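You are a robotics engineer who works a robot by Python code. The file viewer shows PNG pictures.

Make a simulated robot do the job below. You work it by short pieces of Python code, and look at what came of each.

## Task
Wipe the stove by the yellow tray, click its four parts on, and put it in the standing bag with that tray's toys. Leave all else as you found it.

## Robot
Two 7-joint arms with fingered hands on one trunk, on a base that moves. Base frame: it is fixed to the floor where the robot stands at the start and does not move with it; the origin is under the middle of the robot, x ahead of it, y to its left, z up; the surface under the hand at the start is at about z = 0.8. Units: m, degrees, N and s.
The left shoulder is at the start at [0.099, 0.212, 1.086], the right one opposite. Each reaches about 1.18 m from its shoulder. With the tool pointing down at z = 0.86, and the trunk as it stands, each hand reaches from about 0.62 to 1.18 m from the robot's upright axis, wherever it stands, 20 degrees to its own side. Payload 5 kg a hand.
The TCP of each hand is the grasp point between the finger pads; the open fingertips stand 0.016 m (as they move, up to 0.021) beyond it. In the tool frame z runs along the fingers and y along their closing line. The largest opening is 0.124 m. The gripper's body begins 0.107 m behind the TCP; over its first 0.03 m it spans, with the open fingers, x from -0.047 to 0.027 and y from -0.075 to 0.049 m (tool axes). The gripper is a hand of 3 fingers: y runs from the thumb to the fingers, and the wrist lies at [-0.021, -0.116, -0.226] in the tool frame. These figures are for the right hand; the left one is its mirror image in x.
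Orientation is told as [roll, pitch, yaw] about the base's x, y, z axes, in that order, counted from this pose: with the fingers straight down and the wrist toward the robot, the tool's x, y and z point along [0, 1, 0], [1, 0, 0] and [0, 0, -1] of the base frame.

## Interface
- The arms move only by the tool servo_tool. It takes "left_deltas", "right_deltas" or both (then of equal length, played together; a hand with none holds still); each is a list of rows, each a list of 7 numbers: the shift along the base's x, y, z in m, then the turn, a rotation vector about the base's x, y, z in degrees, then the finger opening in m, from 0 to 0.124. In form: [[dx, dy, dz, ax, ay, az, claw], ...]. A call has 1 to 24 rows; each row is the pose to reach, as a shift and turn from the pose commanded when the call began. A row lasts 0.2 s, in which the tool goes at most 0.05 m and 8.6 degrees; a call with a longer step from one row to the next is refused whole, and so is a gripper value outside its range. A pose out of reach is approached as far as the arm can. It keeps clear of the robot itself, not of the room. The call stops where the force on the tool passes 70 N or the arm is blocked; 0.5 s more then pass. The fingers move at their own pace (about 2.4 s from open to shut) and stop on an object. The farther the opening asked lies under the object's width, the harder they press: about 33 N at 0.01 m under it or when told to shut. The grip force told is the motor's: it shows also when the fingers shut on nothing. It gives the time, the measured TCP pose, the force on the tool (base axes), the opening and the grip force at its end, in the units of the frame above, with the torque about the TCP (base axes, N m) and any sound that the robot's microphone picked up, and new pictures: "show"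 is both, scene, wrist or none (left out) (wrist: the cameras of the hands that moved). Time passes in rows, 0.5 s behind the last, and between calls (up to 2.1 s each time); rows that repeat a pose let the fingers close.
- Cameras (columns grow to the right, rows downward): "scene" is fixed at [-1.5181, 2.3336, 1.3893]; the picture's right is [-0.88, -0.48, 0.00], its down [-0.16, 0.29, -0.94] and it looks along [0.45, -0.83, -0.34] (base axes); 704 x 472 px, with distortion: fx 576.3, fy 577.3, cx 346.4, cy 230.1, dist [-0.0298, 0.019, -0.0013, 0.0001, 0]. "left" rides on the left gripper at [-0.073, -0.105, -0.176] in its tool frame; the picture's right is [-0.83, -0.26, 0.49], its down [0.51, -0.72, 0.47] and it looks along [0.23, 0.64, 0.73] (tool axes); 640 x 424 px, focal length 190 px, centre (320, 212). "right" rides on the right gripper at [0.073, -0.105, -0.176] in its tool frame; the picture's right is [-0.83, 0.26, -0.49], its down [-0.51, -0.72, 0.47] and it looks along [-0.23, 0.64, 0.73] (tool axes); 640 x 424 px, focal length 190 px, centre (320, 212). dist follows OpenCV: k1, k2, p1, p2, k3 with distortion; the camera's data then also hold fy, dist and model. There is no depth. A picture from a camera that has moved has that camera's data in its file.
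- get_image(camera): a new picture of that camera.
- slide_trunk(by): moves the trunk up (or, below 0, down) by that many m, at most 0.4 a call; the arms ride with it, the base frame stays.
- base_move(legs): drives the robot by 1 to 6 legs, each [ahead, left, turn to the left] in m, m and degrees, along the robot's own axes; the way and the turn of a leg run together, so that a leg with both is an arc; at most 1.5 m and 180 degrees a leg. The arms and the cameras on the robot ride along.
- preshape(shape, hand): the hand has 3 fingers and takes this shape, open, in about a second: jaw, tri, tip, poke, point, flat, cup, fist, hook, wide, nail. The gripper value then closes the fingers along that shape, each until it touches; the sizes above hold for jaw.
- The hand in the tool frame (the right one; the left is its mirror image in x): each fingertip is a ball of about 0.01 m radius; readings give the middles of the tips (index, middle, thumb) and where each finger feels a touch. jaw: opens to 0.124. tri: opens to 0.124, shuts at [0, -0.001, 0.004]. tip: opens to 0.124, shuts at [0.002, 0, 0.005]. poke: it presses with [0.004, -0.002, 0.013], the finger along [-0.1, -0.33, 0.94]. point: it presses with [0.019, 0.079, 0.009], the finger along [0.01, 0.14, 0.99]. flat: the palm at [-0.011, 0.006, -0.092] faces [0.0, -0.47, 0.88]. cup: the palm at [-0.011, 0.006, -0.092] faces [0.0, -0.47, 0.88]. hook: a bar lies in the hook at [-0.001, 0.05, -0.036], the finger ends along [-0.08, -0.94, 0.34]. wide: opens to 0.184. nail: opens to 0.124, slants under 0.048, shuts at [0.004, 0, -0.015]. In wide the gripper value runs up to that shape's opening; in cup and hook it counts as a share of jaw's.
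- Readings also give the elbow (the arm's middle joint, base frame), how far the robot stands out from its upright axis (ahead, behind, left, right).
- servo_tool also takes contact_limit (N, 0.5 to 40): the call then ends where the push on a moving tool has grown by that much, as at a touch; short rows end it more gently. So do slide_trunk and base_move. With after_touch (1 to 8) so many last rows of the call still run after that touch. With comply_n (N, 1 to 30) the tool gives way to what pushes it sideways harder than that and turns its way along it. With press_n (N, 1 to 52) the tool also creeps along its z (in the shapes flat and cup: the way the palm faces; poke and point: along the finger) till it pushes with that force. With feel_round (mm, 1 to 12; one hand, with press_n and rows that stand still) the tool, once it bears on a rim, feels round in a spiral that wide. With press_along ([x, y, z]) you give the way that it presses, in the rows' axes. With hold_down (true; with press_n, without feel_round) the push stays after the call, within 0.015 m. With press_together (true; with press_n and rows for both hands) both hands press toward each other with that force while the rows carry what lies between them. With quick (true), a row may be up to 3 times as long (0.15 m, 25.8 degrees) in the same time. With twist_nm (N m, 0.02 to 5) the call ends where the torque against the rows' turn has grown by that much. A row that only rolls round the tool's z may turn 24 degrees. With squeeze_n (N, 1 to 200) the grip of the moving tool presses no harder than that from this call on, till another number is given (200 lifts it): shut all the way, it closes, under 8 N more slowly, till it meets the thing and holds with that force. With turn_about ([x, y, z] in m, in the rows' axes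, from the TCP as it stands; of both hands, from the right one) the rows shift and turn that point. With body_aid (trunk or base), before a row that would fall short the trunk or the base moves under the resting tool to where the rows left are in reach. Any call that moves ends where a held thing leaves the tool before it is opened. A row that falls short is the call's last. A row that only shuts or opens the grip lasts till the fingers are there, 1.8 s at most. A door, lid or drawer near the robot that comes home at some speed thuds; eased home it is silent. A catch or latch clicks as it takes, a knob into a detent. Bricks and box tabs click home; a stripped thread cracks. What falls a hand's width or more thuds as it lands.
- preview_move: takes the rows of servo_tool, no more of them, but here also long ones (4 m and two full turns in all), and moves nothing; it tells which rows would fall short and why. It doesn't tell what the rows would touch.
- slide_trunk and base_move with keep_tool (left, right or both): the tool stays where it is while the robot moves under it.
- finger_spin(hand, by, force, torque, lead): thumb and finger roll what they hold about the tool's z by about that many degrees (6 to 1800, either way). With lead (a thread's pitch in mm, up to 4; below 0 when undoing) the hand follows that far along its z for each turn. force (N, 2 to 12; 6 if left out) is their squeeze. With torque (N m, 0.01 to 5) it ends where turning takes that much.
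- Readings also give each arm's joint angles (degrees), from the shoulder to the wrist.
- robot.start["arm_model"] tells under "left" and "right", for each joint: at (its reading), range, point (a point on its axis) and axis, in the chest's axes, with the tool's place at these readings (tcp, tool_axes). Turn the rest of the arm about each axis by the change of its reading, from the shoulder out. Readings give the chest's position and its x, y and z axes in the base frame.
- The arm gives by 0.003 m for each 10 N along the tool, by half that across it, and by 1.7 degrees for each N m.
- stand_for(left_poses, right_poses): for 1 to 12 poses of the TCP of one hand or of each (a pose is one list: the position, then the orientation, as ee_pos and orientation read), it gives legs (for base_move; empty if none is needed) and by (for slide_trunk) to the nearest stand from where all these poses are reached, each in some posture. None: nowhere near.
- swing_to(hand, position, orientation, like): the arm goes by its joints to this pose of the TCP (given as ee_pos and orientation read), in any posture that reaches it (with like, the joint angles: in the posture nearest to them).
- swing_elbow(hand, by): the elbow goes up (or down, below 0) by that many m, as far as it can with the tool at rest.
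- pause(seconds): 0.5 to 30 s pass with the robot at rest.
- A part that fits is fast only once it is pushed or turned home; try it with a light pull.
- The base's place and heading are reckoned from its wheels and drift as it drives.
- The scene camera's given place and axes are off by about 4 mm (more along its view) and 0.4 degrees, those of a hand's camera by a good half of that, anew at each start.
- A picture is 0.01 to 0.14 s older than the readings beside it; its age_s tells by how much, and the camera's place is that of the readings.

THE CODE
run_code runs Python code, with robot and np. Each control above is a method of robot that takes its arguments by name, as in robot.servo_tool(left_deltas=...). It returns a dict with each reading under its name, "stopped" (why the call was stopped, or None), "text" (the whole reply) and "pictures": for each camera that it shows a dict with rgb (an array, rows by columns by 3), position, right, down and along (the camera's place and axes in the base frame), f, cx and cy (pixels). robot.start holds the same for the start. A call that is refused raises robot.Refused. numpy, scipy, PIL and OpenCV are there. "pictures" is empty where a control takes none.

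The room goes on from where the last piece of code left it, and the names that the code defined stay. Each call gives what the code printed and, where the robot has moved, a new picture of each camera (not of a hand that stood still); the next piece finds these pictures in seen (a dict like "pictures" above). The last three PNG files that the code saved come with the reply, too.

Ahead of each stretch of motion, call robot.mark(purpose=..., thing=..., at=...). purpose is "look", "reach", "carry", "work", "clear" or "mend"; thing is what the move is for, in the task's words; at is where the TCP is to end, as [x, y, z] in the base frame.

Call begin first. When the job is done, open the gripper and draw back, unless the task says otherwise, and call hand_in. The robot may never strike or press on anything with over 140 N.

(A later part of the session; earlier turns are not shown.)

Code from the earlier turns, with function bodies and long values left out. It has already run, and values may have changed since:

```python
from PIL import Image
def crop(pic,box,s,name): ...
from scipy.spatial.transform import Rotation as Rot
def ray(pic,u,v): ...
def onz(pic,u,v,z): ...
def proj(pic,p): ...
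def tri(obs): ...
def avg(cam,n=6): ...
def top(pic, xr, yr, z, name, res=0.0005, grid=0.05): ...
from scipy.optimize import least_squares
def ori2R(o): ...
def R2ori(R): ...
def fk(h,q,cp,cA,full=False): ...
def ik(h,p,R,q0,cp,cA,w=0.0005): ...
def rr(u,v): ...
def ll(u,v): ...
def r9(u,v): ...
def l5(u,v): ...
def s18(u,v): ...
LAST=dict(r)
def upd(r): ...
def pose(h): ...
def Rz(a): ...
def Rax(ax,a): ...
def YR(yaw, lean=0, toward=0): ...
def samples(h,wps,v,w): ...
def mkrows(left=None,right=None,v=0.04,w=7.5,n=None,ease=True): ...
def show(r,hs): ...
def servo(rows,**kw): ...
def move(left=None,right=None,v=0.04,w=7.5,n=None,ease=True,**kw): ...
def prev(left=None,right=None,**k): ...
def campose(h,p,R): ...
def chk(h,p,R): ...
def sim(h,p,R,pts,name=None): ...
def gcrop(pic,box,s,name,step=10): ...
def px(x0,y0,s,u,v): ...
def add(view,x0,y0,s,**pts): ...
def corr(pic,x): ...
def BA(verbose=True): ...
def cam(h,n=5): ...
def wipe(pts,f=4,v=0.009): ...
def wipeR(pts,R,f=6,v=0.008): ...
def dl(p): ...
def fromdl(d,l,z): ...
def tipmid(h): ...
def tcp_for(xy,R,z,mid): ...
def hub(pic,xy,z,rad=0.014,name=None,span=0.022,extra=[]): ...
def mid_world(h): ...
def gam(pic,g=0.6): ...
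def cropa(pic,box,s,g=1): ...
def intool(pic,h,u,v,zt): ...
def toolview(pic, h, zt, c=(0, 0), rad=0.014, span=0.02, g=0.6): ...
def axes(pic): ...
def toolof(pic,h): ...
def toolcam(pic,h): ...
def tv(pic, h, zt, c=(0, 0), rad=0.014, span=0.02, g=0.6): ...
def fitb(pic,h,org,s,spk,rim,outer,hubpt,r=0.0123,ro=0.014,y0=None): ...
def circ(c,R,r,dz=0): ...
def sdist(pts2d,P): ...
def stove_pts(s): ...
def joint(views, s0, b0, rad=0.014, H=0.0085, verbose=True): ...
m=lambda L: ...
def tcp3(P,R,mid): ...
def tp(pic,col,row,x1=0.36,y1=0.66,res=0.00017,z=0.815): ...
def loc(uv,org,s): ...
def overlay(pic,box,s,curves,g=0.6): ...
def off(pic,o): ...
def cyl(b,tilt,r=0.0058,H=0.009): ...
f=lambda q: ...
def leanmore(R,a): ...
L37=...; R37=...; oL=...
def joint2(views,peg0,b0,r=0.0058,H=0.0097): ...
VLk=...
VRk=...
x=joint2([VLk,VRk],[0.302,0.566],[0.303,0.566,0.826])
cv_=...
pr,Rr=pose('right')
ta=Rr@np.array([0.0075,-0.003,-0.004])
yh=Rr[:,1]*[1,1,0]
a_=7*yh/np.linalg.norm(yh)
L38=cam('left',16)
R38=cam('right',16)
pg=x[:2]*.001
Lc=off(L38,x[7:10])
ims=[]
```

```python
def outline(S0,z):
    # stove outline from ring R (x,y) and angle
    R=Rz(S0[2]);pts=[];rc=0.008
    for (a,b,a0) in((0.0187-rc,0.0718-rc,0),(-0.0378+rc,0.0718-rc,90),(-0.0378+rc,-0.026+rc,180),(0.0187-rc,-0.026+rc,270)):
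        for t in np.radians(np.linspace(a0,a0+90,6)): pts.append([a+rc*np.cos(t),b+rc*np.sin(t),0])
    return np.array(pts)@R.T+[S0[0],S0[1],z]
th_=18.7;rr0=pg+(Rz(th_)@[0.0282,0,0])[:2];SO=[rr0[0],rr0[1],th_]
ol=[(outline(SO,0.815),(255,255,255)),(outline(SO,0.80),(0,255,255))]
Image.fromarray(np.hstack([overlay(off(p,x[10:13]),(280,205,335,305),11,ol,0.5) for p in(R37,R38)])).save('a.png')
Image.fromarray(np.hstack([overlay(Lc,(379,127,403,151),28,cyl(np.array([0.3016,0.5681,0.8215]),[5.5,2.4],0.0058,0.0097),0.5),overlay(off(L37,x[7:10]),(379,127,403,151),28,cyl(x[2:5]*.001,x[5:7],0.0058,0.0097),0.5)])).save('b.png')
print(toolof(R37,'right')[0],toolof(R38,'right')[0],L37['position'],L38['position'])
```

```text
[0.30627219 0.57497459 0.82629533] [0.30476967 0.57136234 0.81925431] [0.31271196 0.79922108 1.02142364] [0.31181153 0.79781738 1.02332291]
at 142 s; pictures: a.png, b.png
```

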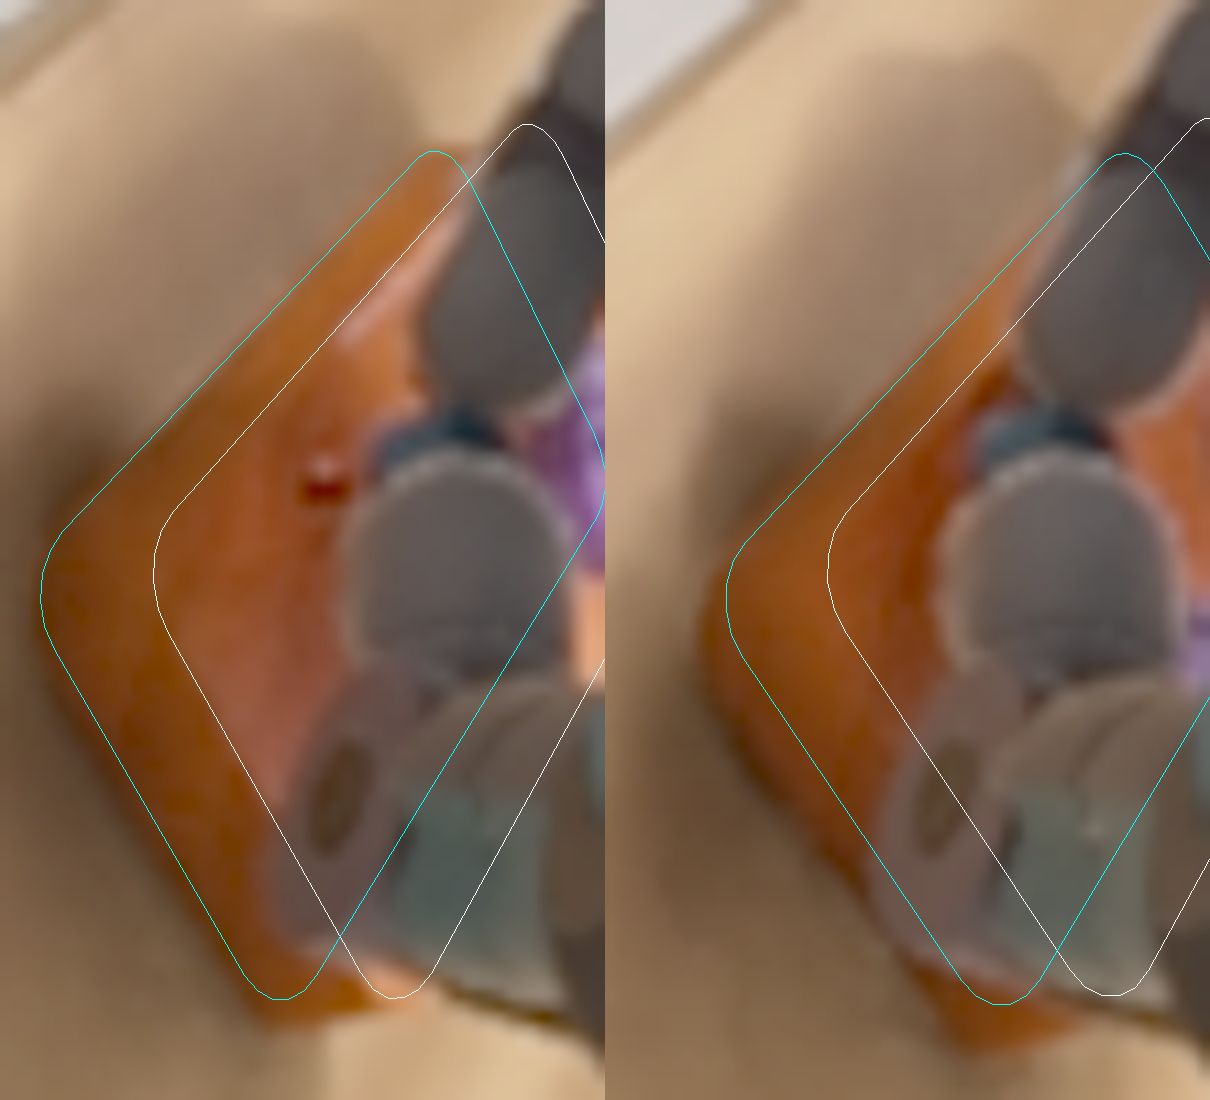

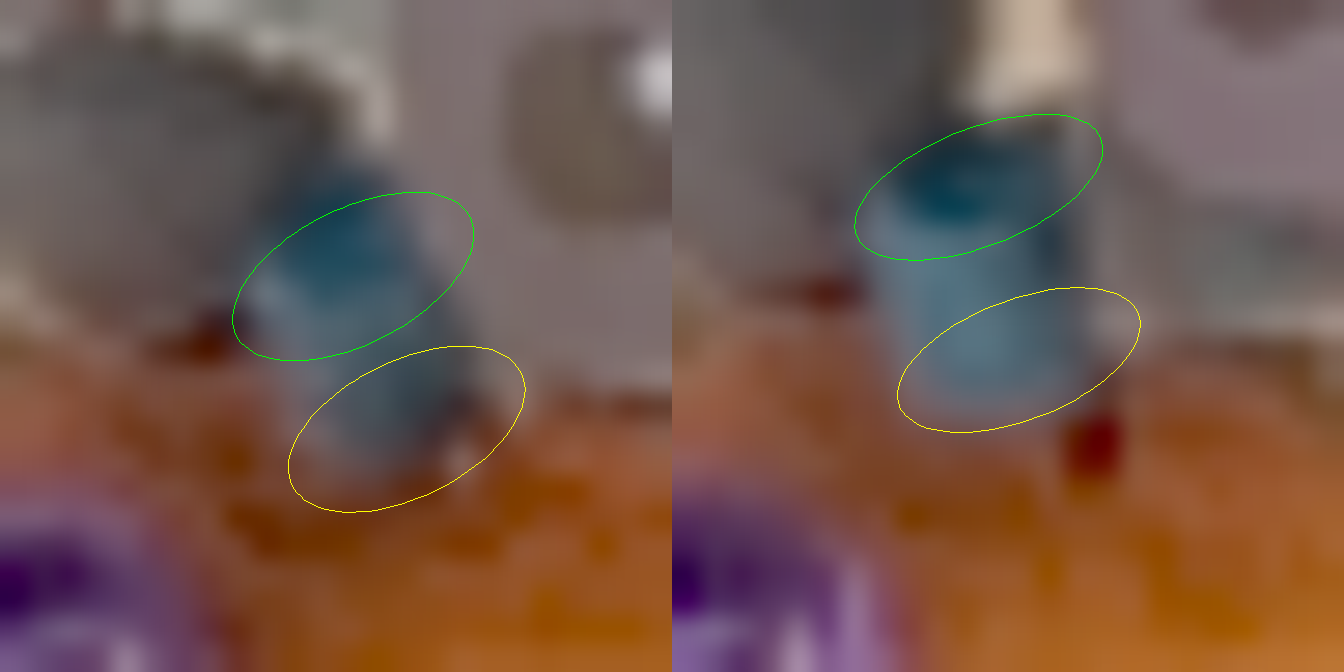

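```python
r=servo({'right_deltas':[[0,0,0,0,0,0,0]]*6},press_n=3,press_along=[0,0,-1])
print(r['right_fingertips'])
L39=cam('left',12);R39=cam('right',12)
L39f=dict(off(L37,x[7:10]),rgb=L39['rgb'])
Image.fromarray(overlay(L39f,(374,122,409,157),24,cyl(np.r_[pg,0.815],[0,0],0.0056,0.0093),0.5)).save('a.png')
Image.fromarray(cropa(R39,(298,230,338,265),25,0.45)).save('b.png')
```

```text
t 143.5 stopped: None
  right [0.304, 0.573, 0.8175] [-17.1, -1.9, 130.4] F [-0.2, -0.5, 3.3] T [-0.04, -0.01, 0.0] open 0.0065 grip 6.3 elbow [0.2855, 0.0189, 0.9639] q [107.5, 40.8, -71.1, 107.8, 95.8, -61.7, -52.5]
  > left_mean force: [0.08, 0.0, -0.23]
  > right_mean force: [-0.14, 0.07, 1.78]
  > right_touch: [[0.0035, 0.0041, -0.0135], -, [0.0024, -0.0077, -0.0144]]
  > right joints allow a turn about the tool's z of: [180.0, -150.0]
[[0.0063, 0.0108, -0.0138], [-0.0126, -0.0031, -0.0691], [0.0025, -0.0155, -0.017]]
at 143 s; pictures: scene, a.png, b.png
```

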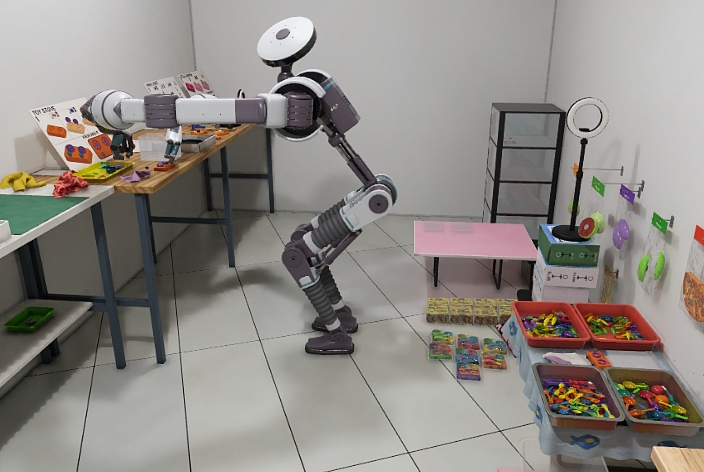

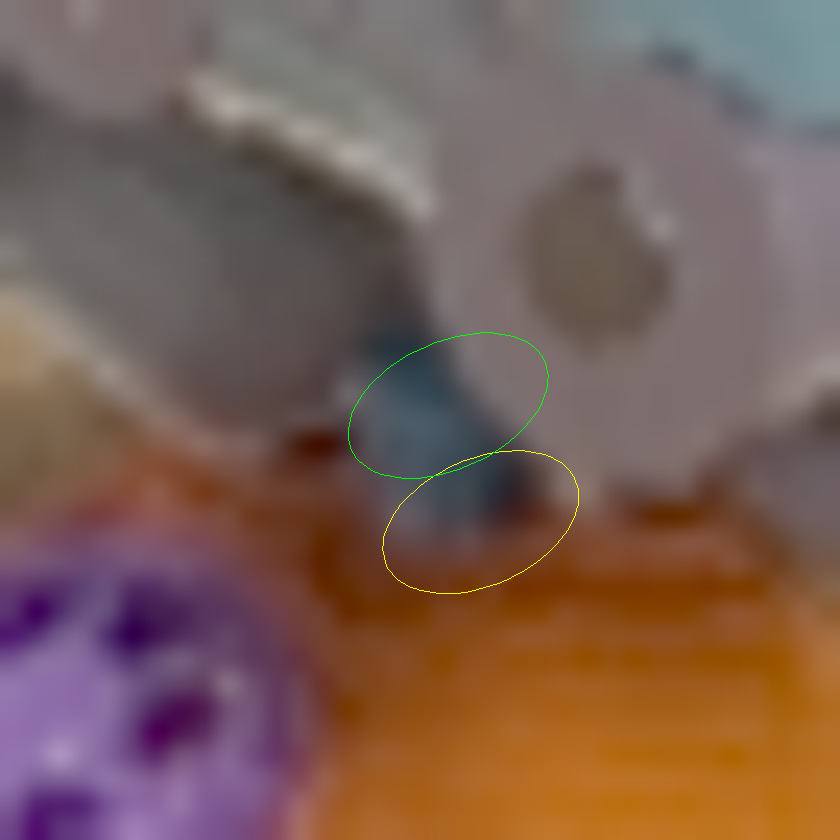

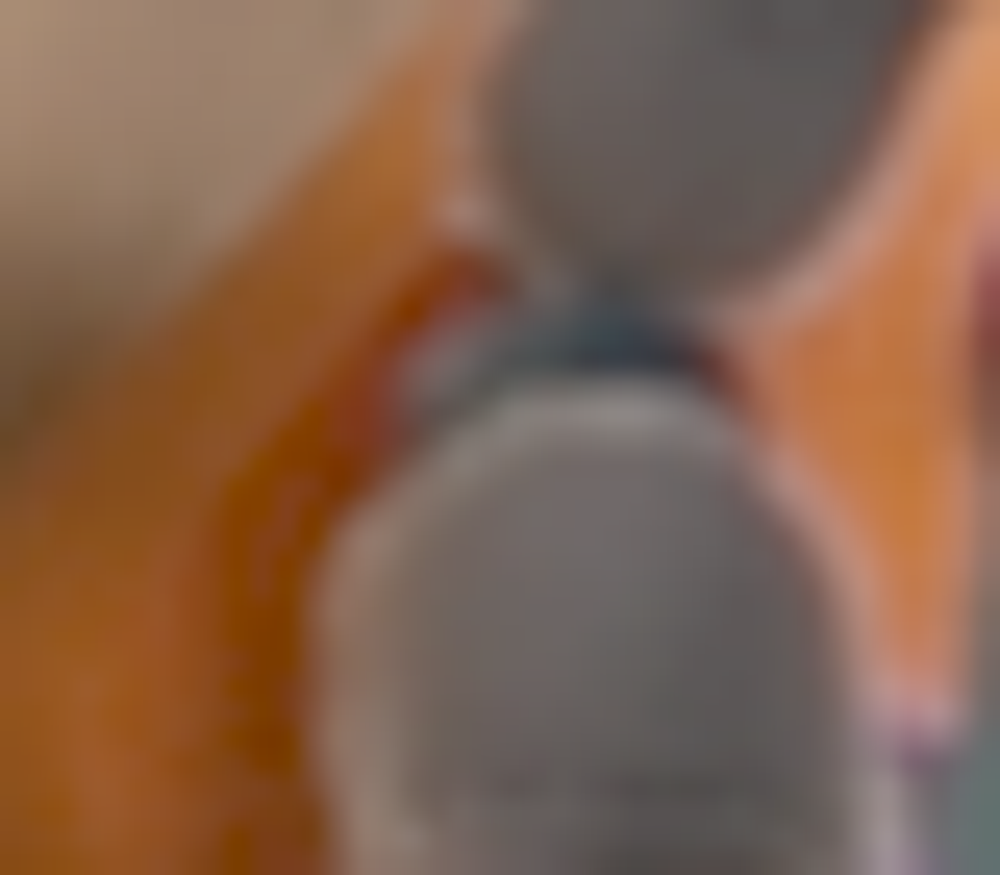

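```python
r=servo({'right_deltas':[[0,0,0,0,0,0,0]]*5},press_n=7,press_along=[0,0,-1],squeeze_n=10)
print(r['right_fingertips'])
L40=cam('left',12);R40=cam('right',12)
L40f=dict(off(L37,x[7:10]),rgb=L40['rgb'])
Image.fromarray(overlay(L40f,(374,122,409,157),24,cyl(np.r_[pg,0.815],[0,0],0.0056,0.0093),0.5)).save('a.png')
Image.fromarray(cropa(R40,(298,230,338,265),25,0.45)).save('b.png')
```

```text
t 144.6 stopped: None
  right [0.304, 0.5736, 0.8161] [-17.2, -1.9, 130.4] F [-0.3, 0.0, 6.9] T [-0.03, -0.03, 0.04] open 0.0052 grip 9.9 elbow [0.2863, 0.0193, 0.9663] q [107.4, 40.7, -71.2, 107.7, 95.7, -61.6, -52.6]
  > left_mean force: [0.05, 0.18, -0.06]
  > right_mean force: [-0.22, -0.08, 5.34]
  > right_touch: [[0.0031, 0.004, -0.0117], -, [0.0038, -0.008, -0.0091]]
  > right joints allow a turn about the tool's z of: [140.0, -150.0]
[[0.0049, 0.0108, -0.0152], [-0.0132, -0.0026, -0.0708], [0.003, -0.0151, -0.0157]]
at 145 s; pictures: scene, a.png, b.png
```

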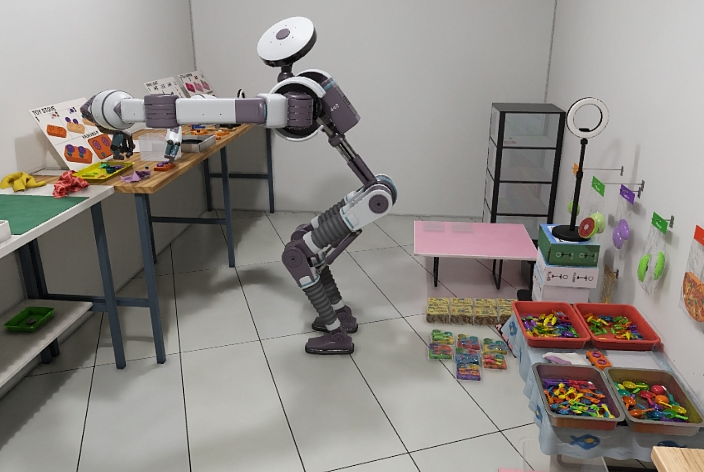

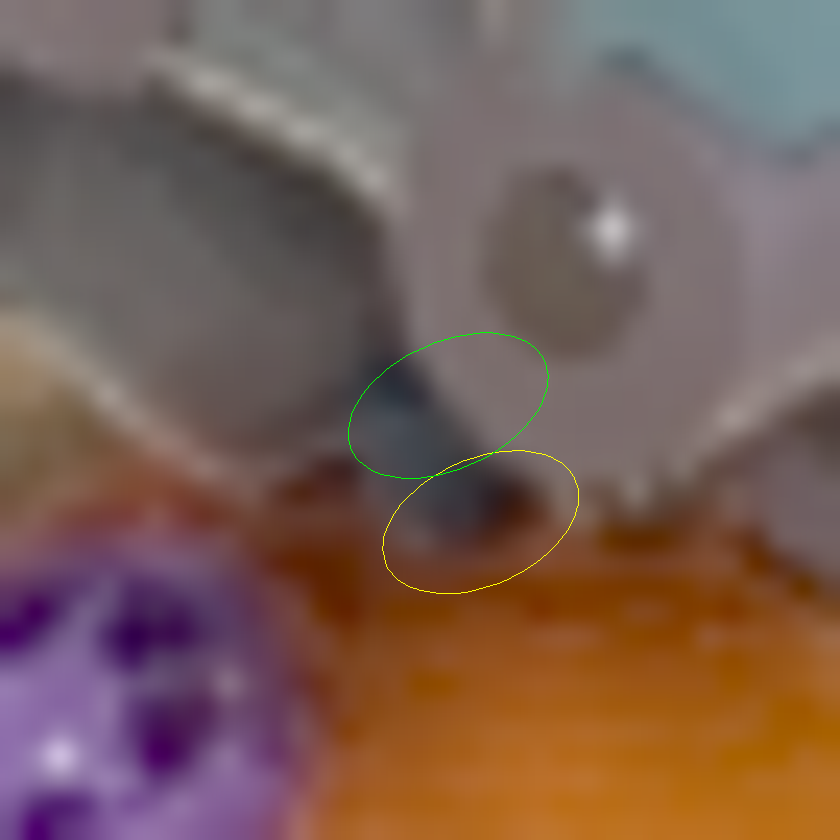

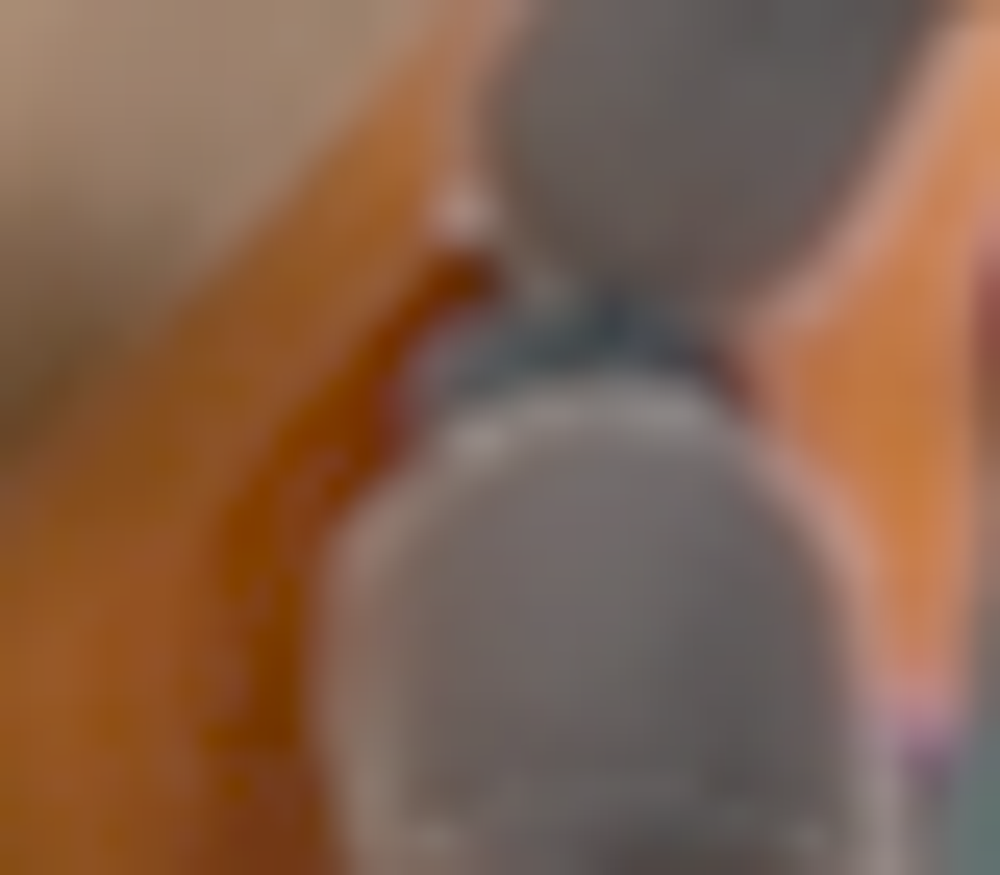

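```python
rows=[[0,0,0.0012,0,0,0,0]]
for i in range(1,17):
    rad=min(0.0016,0.0005+0.0001*i);a=-np.pi/2+(i-1)*2*np.pi/7
    rows.append([0.8*rad*np.cos(a),1.1*rad*np.sin(a),0.0012,0,0,0,0])
rows.append([0,0,0.0012,0,0,0,0])
r=servo({'right_deltas':rows},press_n=2,press_along=[0,0,-1])
print(r['right_fingertips'])
L41=cam('left',12);R41=cam('right',12)
L41f=dict(off(L37,x[7:10]),rgb=L41['rgb'])
Image.fromarray(overlay(L41f,(374,122,409,157),24,cyl(np.r_[pg,0.815],[0,0],0.0056,0.0093),0.5)).save('a.png')
Image.fromarray(cropa(R41,(298,230,338,265),25,0.45)).save('b.png')
```

```text
t 148.7 stopped: None
  right [0.3046, 0.5724, 0.8134] [-17.1, -1.9, 130.4] F [0.2, -0.6, 2.5] T [-0.02, 0.01, 0.0] open 0.0049 grip 10.0 elbow [0.2859, 0.0143, 0.9619] q [107.0, 40.7, -70.9, 107.7, 95.5, -61.7, -52.8]
  > right_touch: [[0.0042, 0.0038, -0.0115], -, [0.0051, -0.0091, -0.0098]]
  > right joints allow a turn about the tool's z of: [140.0, -150.0]
[[0.0049, 0.0108, -0.0152], [-0.0115, -0.0037, -0.0707], [0.0041, -0.0145, -0.0164]]
at 149 s; pictures: scene, right, a.png, b.png
```

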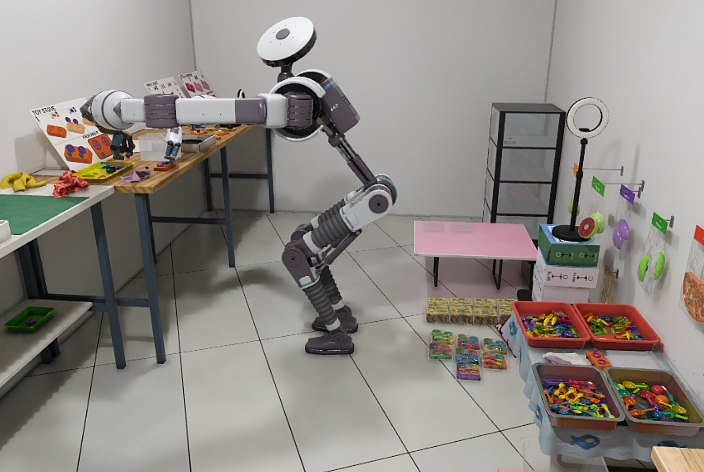

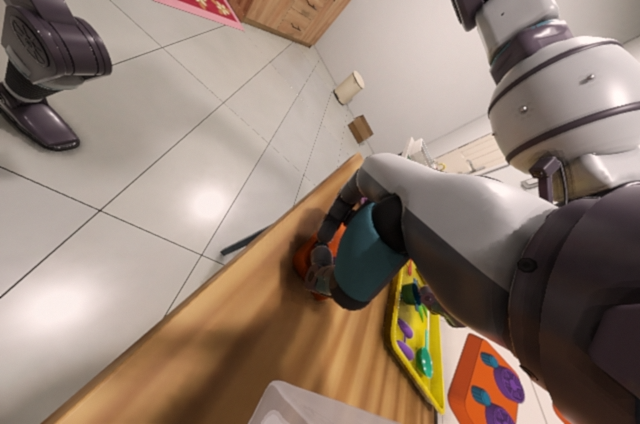

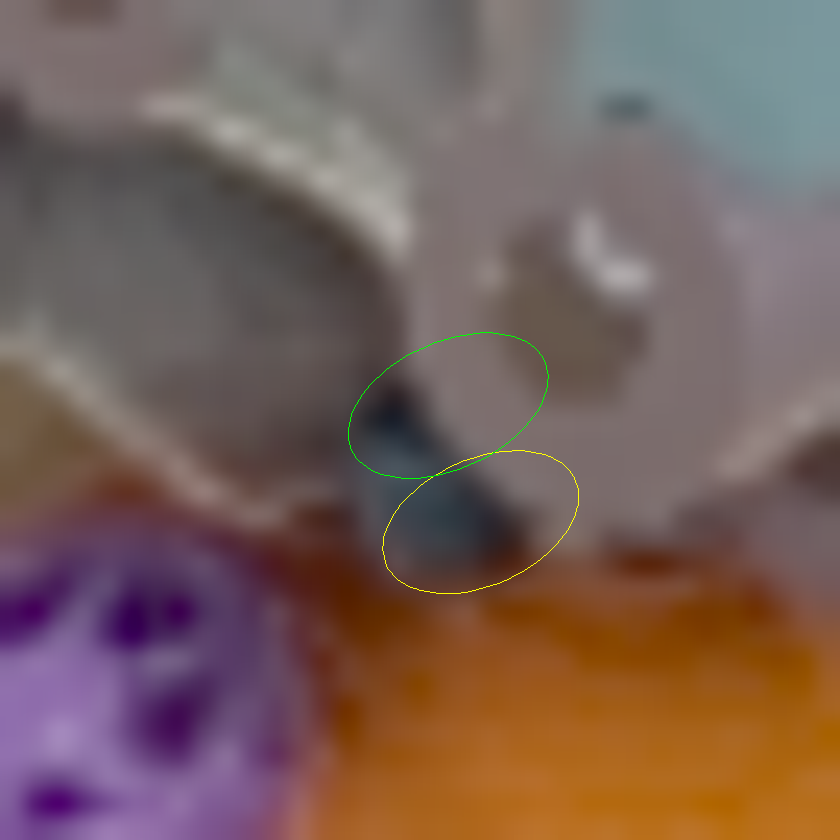

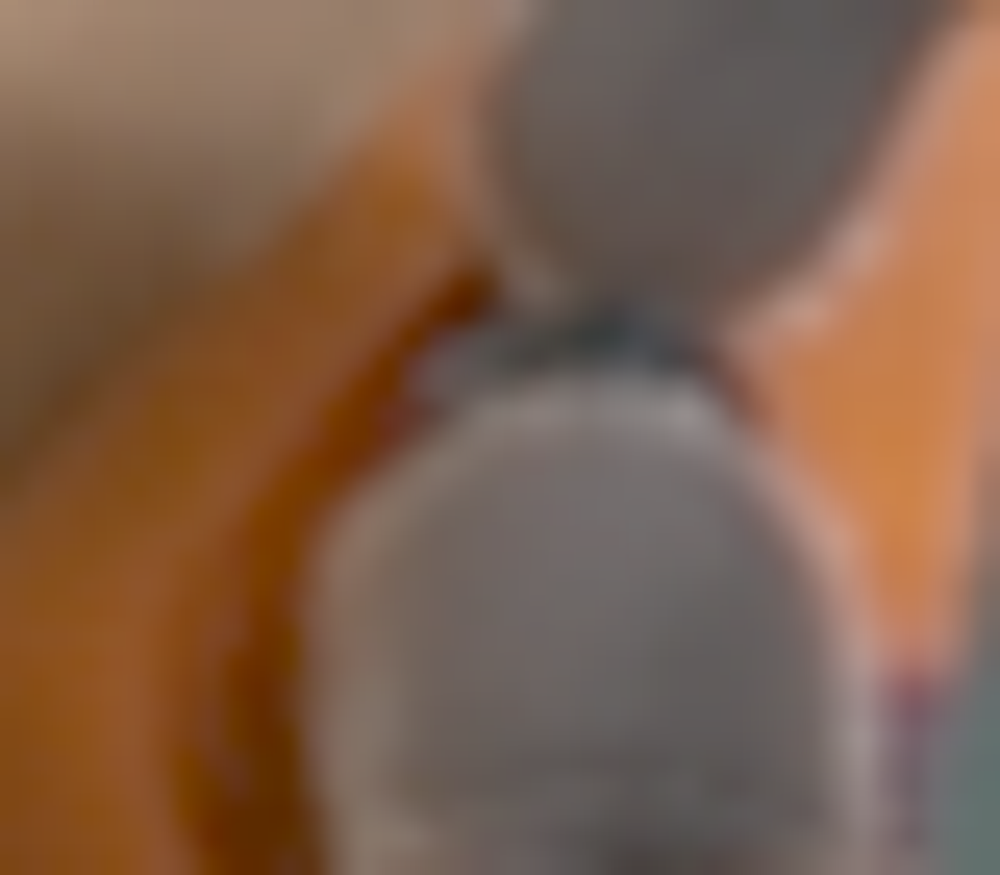

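```python
r=servo({'right_deltas':[[0,0,0,0,0,0,0]]*6},press_n=12,press_along=[0,0,-1])
print(r['right_fingertips'])
L42=cam('left',12)
Image.fromarray(cropa(L42,(355,115,435,200),11,0.6)).save('a.png')
```

```text
t 150.1 stopped: None
  right [0.3044, 0.5731, 0.8125] [-17.1, -1.9, 130.4] F [1.7, 0.2, 12.2] T [-0.13, 0.1, 0.02] open 0.006 grip 9.9 elbow [0.2861, 0.0151, 0.9603] q [106.8, 40.6, -70.9, 107.6, 95.4, -61.7, -52.8]
  > left_mean force: [0.01, -0.26, -0.12]
  > right_mean force: [1.03, -0.57, 9.8]
  > right_touch: [[0.0048, 0.0029, -0.0085], -, [0.0075, -0.0087, -0.0085]]
  > right joints allow a turn about the tool's z of: [140.0, -150.0]
  > heard: snap
[[0.0049, 0.0108, -0.0152], [-0.0115, -0.0037, -0.0707], [0.0038, -0.016, -0.0176]]
at 150 s; pictures: scene, a.png
```

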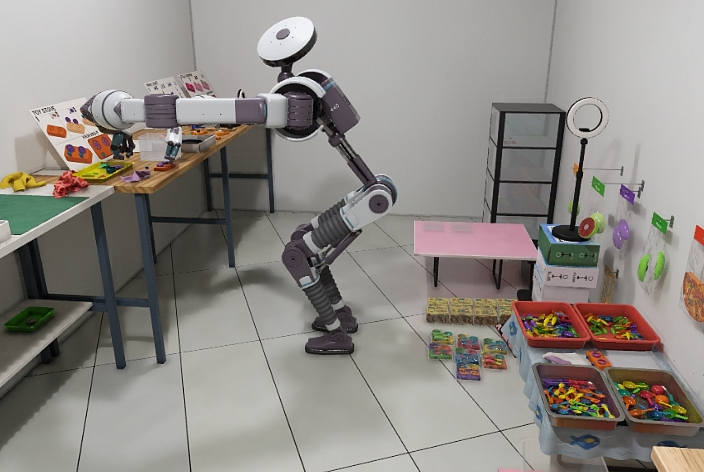

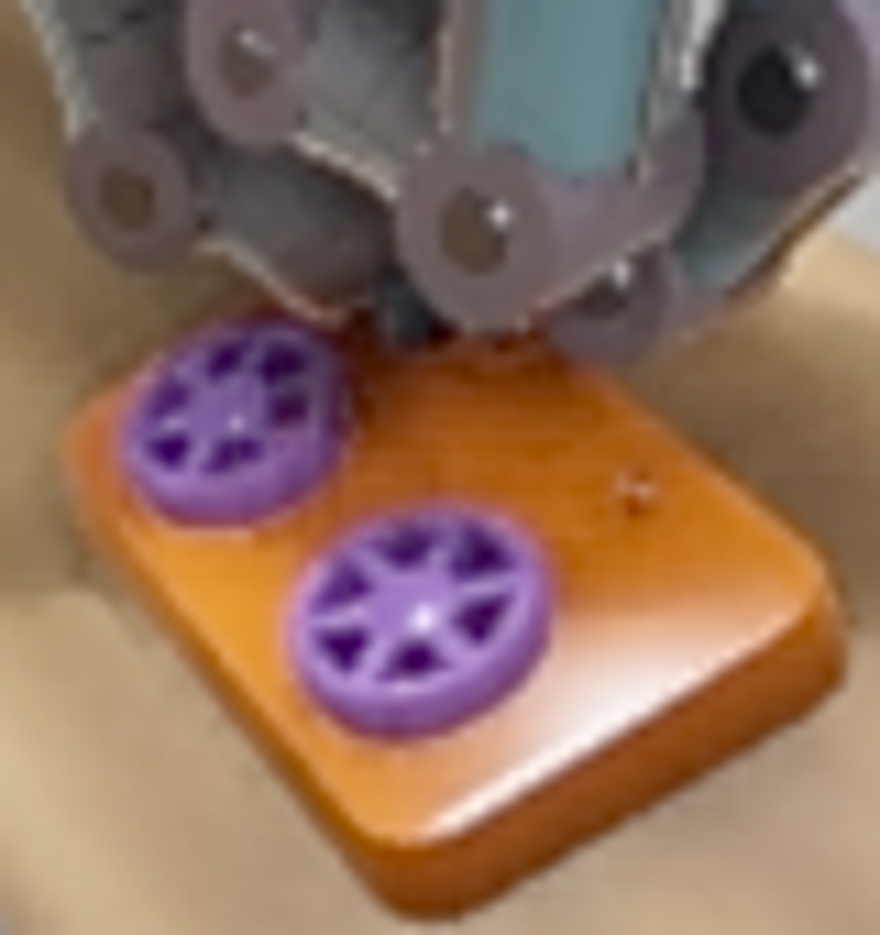

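```python
print(LAST['text'])
cl=cam('left');cr=cam('right');sc=avg('scene')
Image.fromarray(gam(cl,0.7)['rgb']).resize((1280,848),Image.BICUBIC).save('a.png')
Image.fromarray(gam(cr,0.7)['rgb']).resize((1280,848),Image.BICUBIC).save('b.png')
Image.fromarray(sc['rgb']).resize((1408,944),Image.BICUBIC).save('c.png')
print(proj(cl,np.array([0.3015,0.566,0.82])),proj(cr,np.array([0.3015,0.566,0.82])))
```

```text
time_s: 150.1
left_ee_pos: [0.4142, 0.7163, 0.8506]
left_orientation: [0.0, -0.1, -73.3]
left_contact_force: [-0.3, -0.6, 0.7]
left_mean force: [0.01, -0.26, -0.12]
left_wrist_torque: [0.0, -0.04, 0.0]
left_opening: 0.0254
left_grasp_force: 0.1
left_shape: nail
left_fingertips: [[-0.0054, 0.0234, -0.0147], [0.0133, -0.0037, -0.0568], [-0.002, -0.023, -0.0178]]
left_joint angles: [-49.1, 146.1, 81.6, 71.3, 129.3, -68.3, -67.1]
left_elbow: [-0.0365, 0.9094, 1.1071]
right_ee_pos: [0.3044, 0.5731, 0.8125]
right_orientation: [-17.1, -1.9, 130.4]
right_contact_force: [1.7, 0.2, 12.2]
right_mean force: [1.03, -0.57, 9.8]
right_wrist_torque: [-0.13, 0.1, 0.02]
right_opening: 0.006
right_grasp_force: 9.9
right_shape: nail
right_fingertips: [[0.0049, 0.0108, -0.0152], [-0.0115, -0.0037, -0.0707], [0.0038, -0.016, -0.0176]]
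right_touch: [[0.0048, 0.0029, -0.0085], -, [0.0075, -0.0087, -0.0085]]
right_joint angles: [106.8, 40.6, -70.9, 107.6, 95.4, -61.7, -52.8]
right_elbow: [0.2861, 0.0151, 0.9603]
right joints allow a turn about the tool's z of: [140.0, -150.0]
trunk travel left (down, up): [-0.268, 0.296]
robot x, y, heading: [-0.341, 0.2942, 22.8]
stands out: [0.952, 0.299, 0.535, 0.585]
chest position: [-0.2599, 0.3279, 1.0915]
chest axes: [[0.7416, 0.3114, -0.5941], [-0.3871, 0.922, 0.0001], [0.5478, 0.23, 0.8044]]
heard: snap
[392.89788651 140.94914813] [319.44385202 247.03669964]
at 150 s; pictures: a.png, b.png, c.png
```

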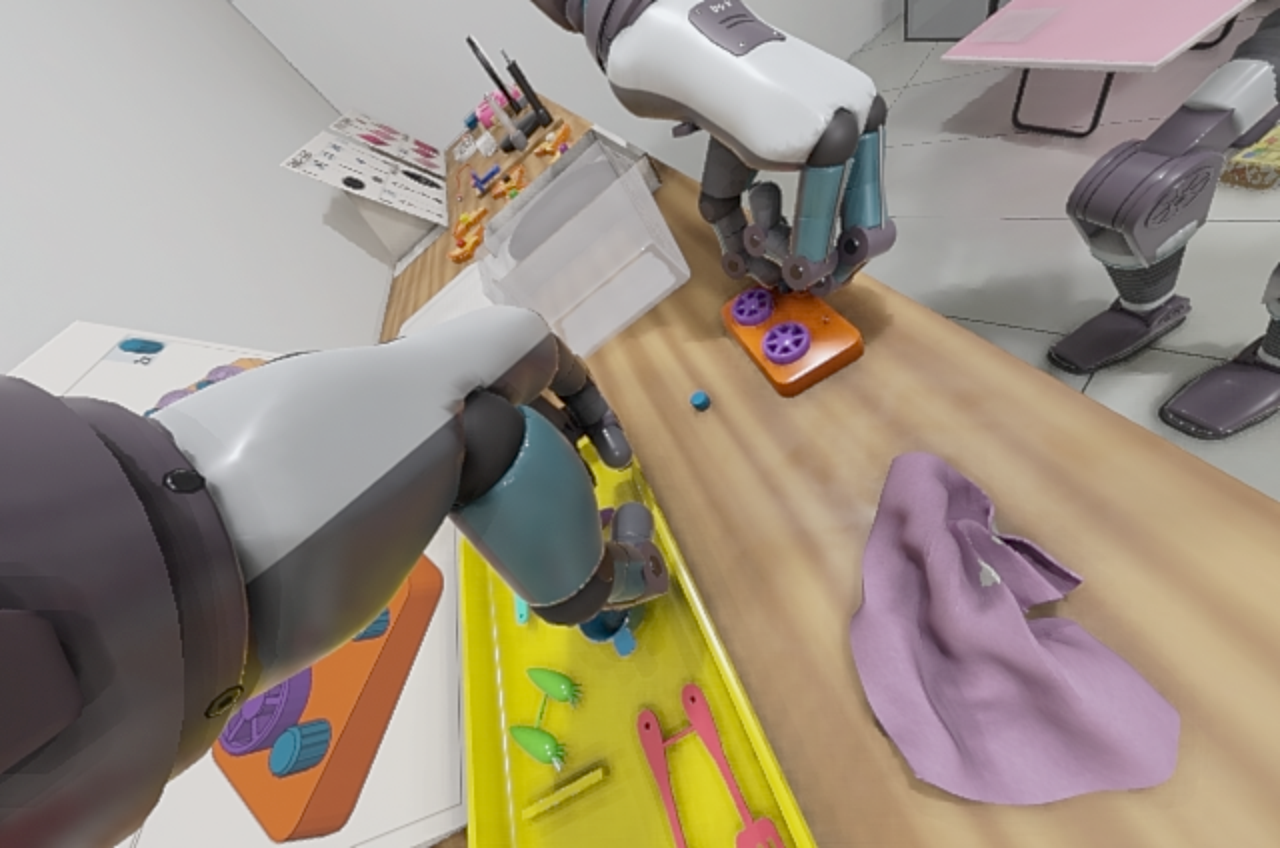

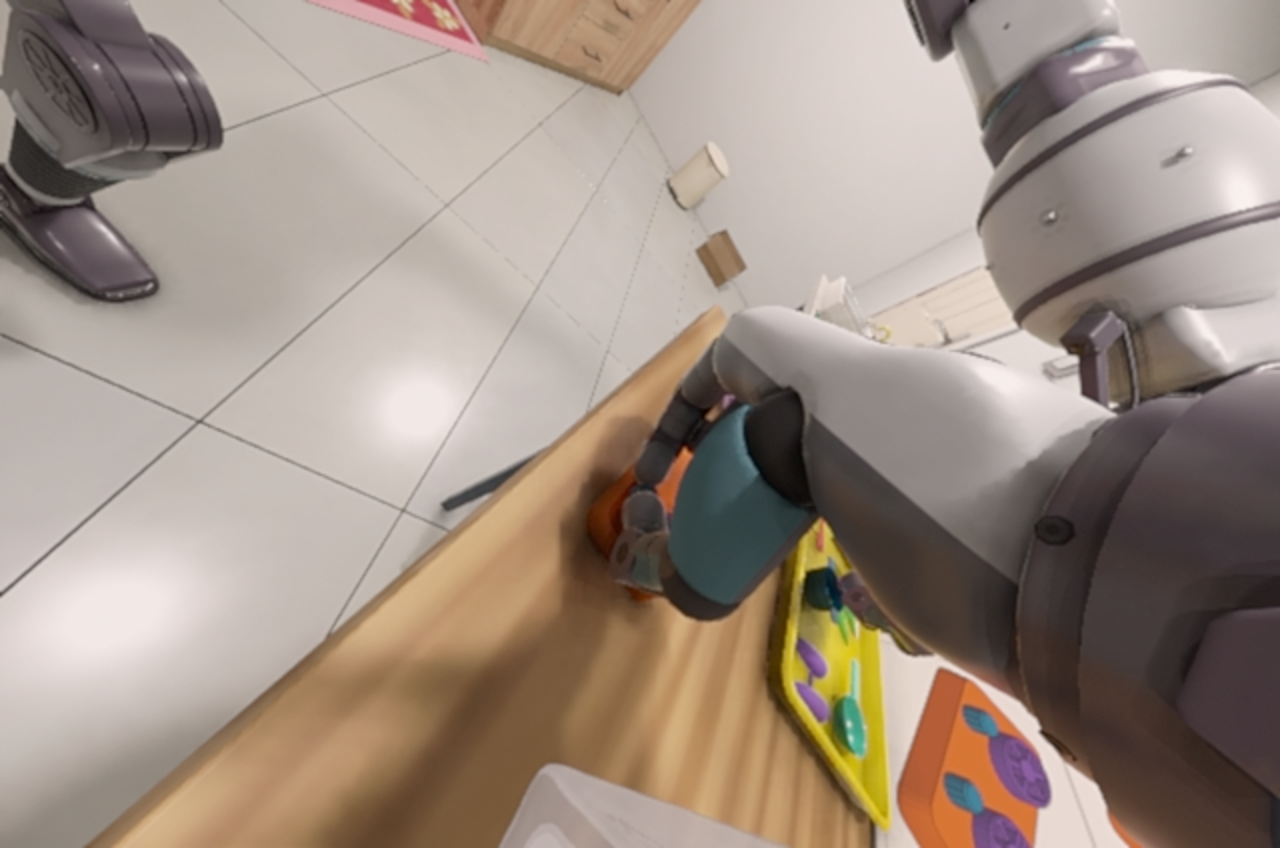

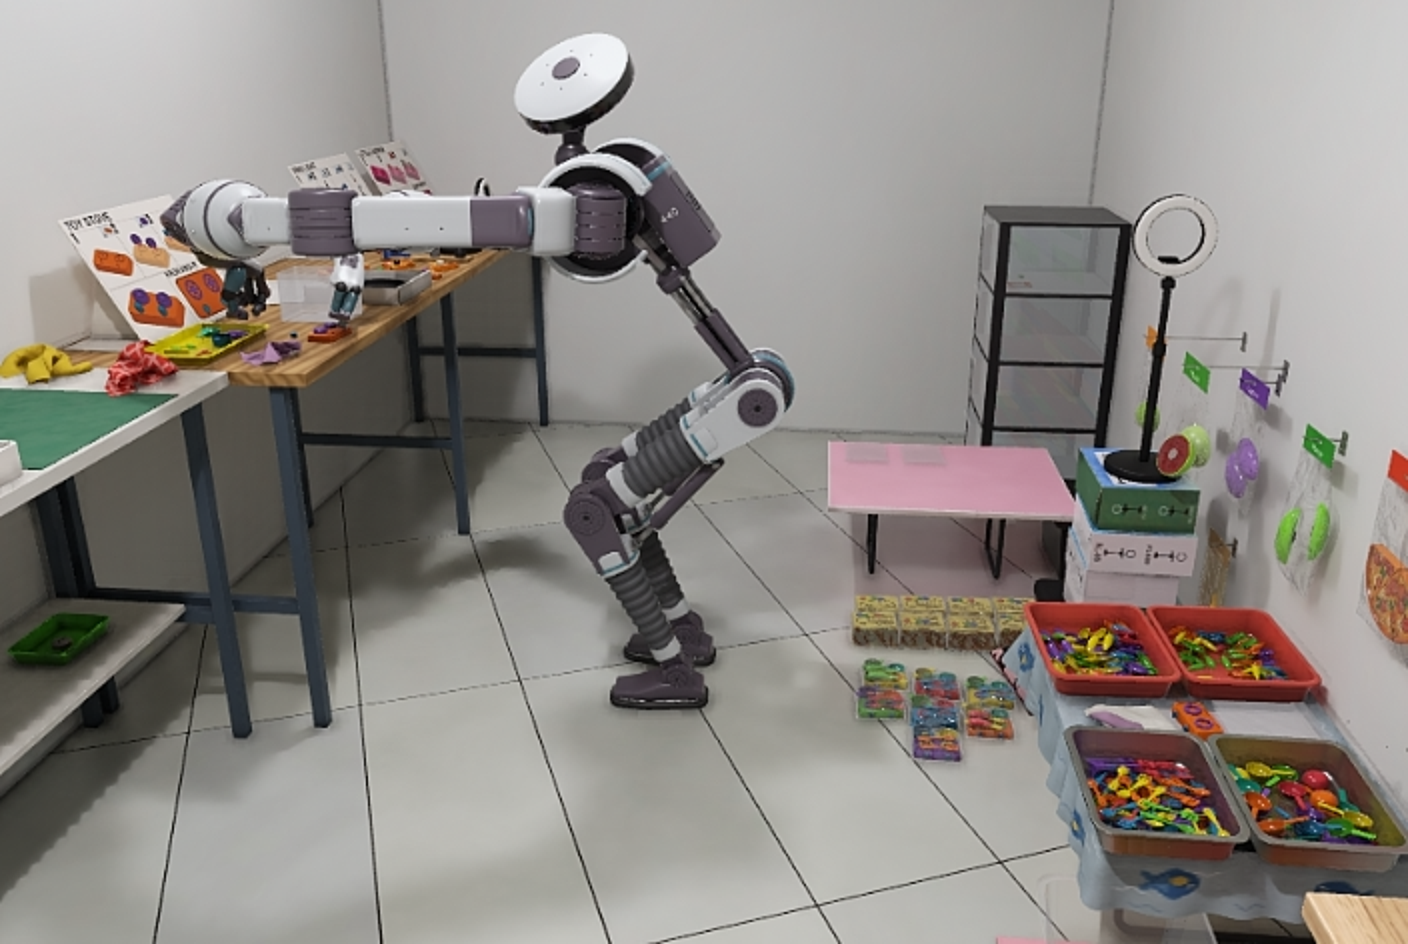

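```python
cl0=cl
p,R=pose('right')
robot.mark(purpose="work",thing="stove knob (light pull to check the fit)",at=(p+[0,0,0.005]).tolist())
rows=[[0,0,z,0,0,0,0] for z in (0.003,0.006,0.008,0.008)]
r=servo({'right_deltas':rows})
cl=cam('left')
box=(345,115,445,205)
Image.fromarray(np.hstack([cropa(cl0,box,7,0.7),cropa(cl,box,7,0.7)])).save('a.png')
```

```text
t 151.4 stopped: None
  right [0.3049, 0.5731, 0.8139] [-17.1, -1.9, 130.4] F [0.1, -0.4, 1.5] T [0.01, 0.0, 0.02] open 0.0044 grip 4.5 elbow [0.2901, 0.0157, 0.9613] q [106.9, 40.6, -70.8, 107.7, 95.3, -61.8, -52.6]
  > right_touch: [[0.0036, 0.0045, -0.0128], -, [0.0039, -0.0081, -0.0122]]
  > right joints allow a turn about the tool's z of: [180.0, -150.0]
at 151 s; pictures: scene, a.png
```

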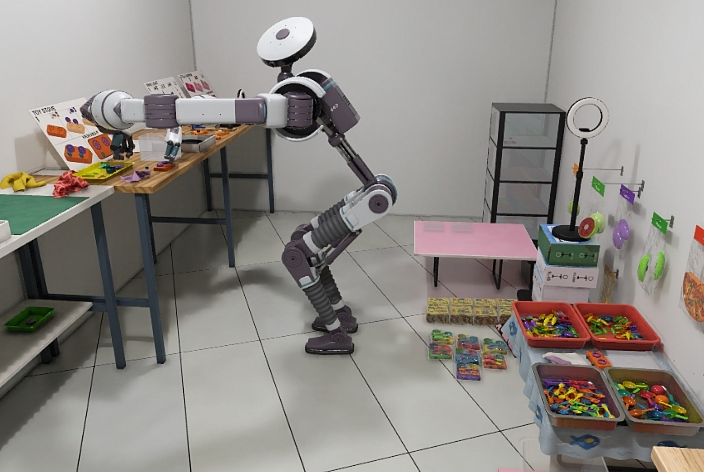

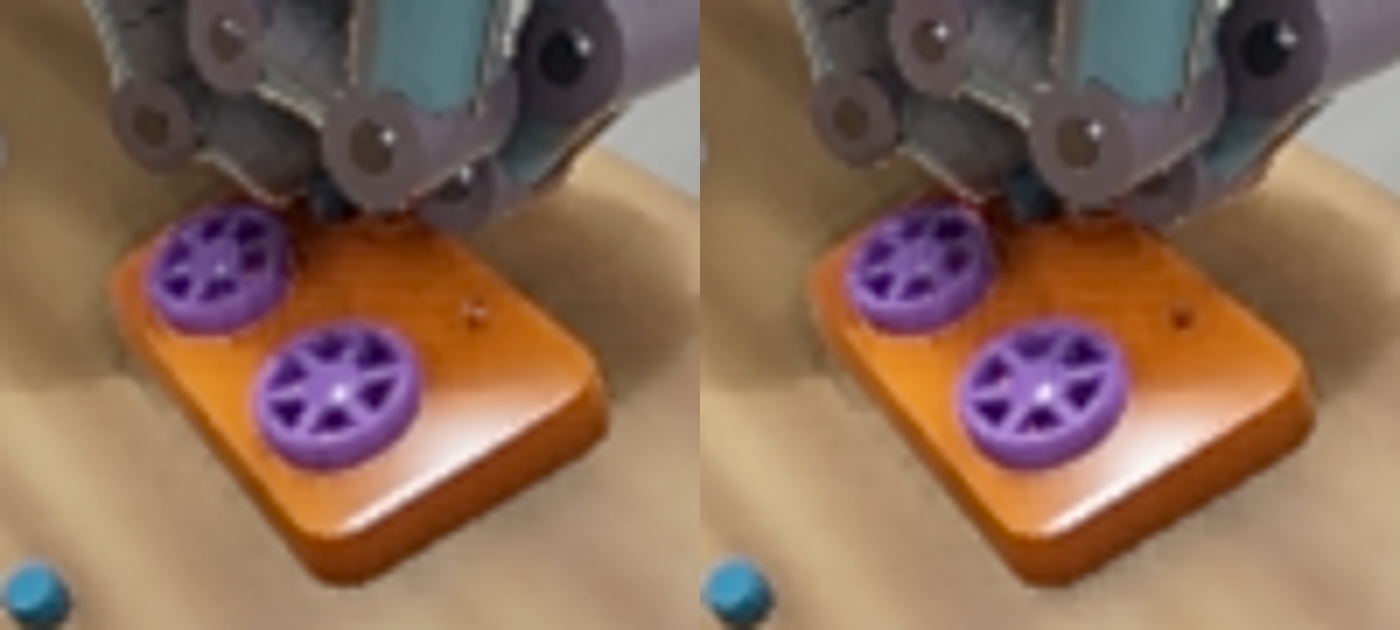

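```python
cl1=cl
rows=[[0,0,z,0,0,0,0] for z in (0.002,0.0045,0.0045)]
r=servo({'right_deltas':rows})
cl=cam('left')
Image.fromarray(np.hstack([cropa(cl1,box,7,0.7),cropa(cl,box,7,0.7)])).save('a.png')
```

```text
t 152.1 stopped: None
  right [0.3035, 0.574, 0.8197] [-17.1, -1.9, 130.4] F [0.0, 0.8, -0.1] T [0.01, 0.0, -0.03] open 0.0044 grip 4.6 elbow [0.2859, 0.0207, 0.9605] q [107.2, 40.6, -70.5, 107.7, 95.5, -62.1, -52.4]
  > right_touch: [[0.0043, 0.0042, -0.0128], -, [0.0041, -0.0077, -0.0118]]
  > right joints allow a turn about the tool's z of: [180.0, -150.0]
at 152 s; pictures: scene, right, a.png
```

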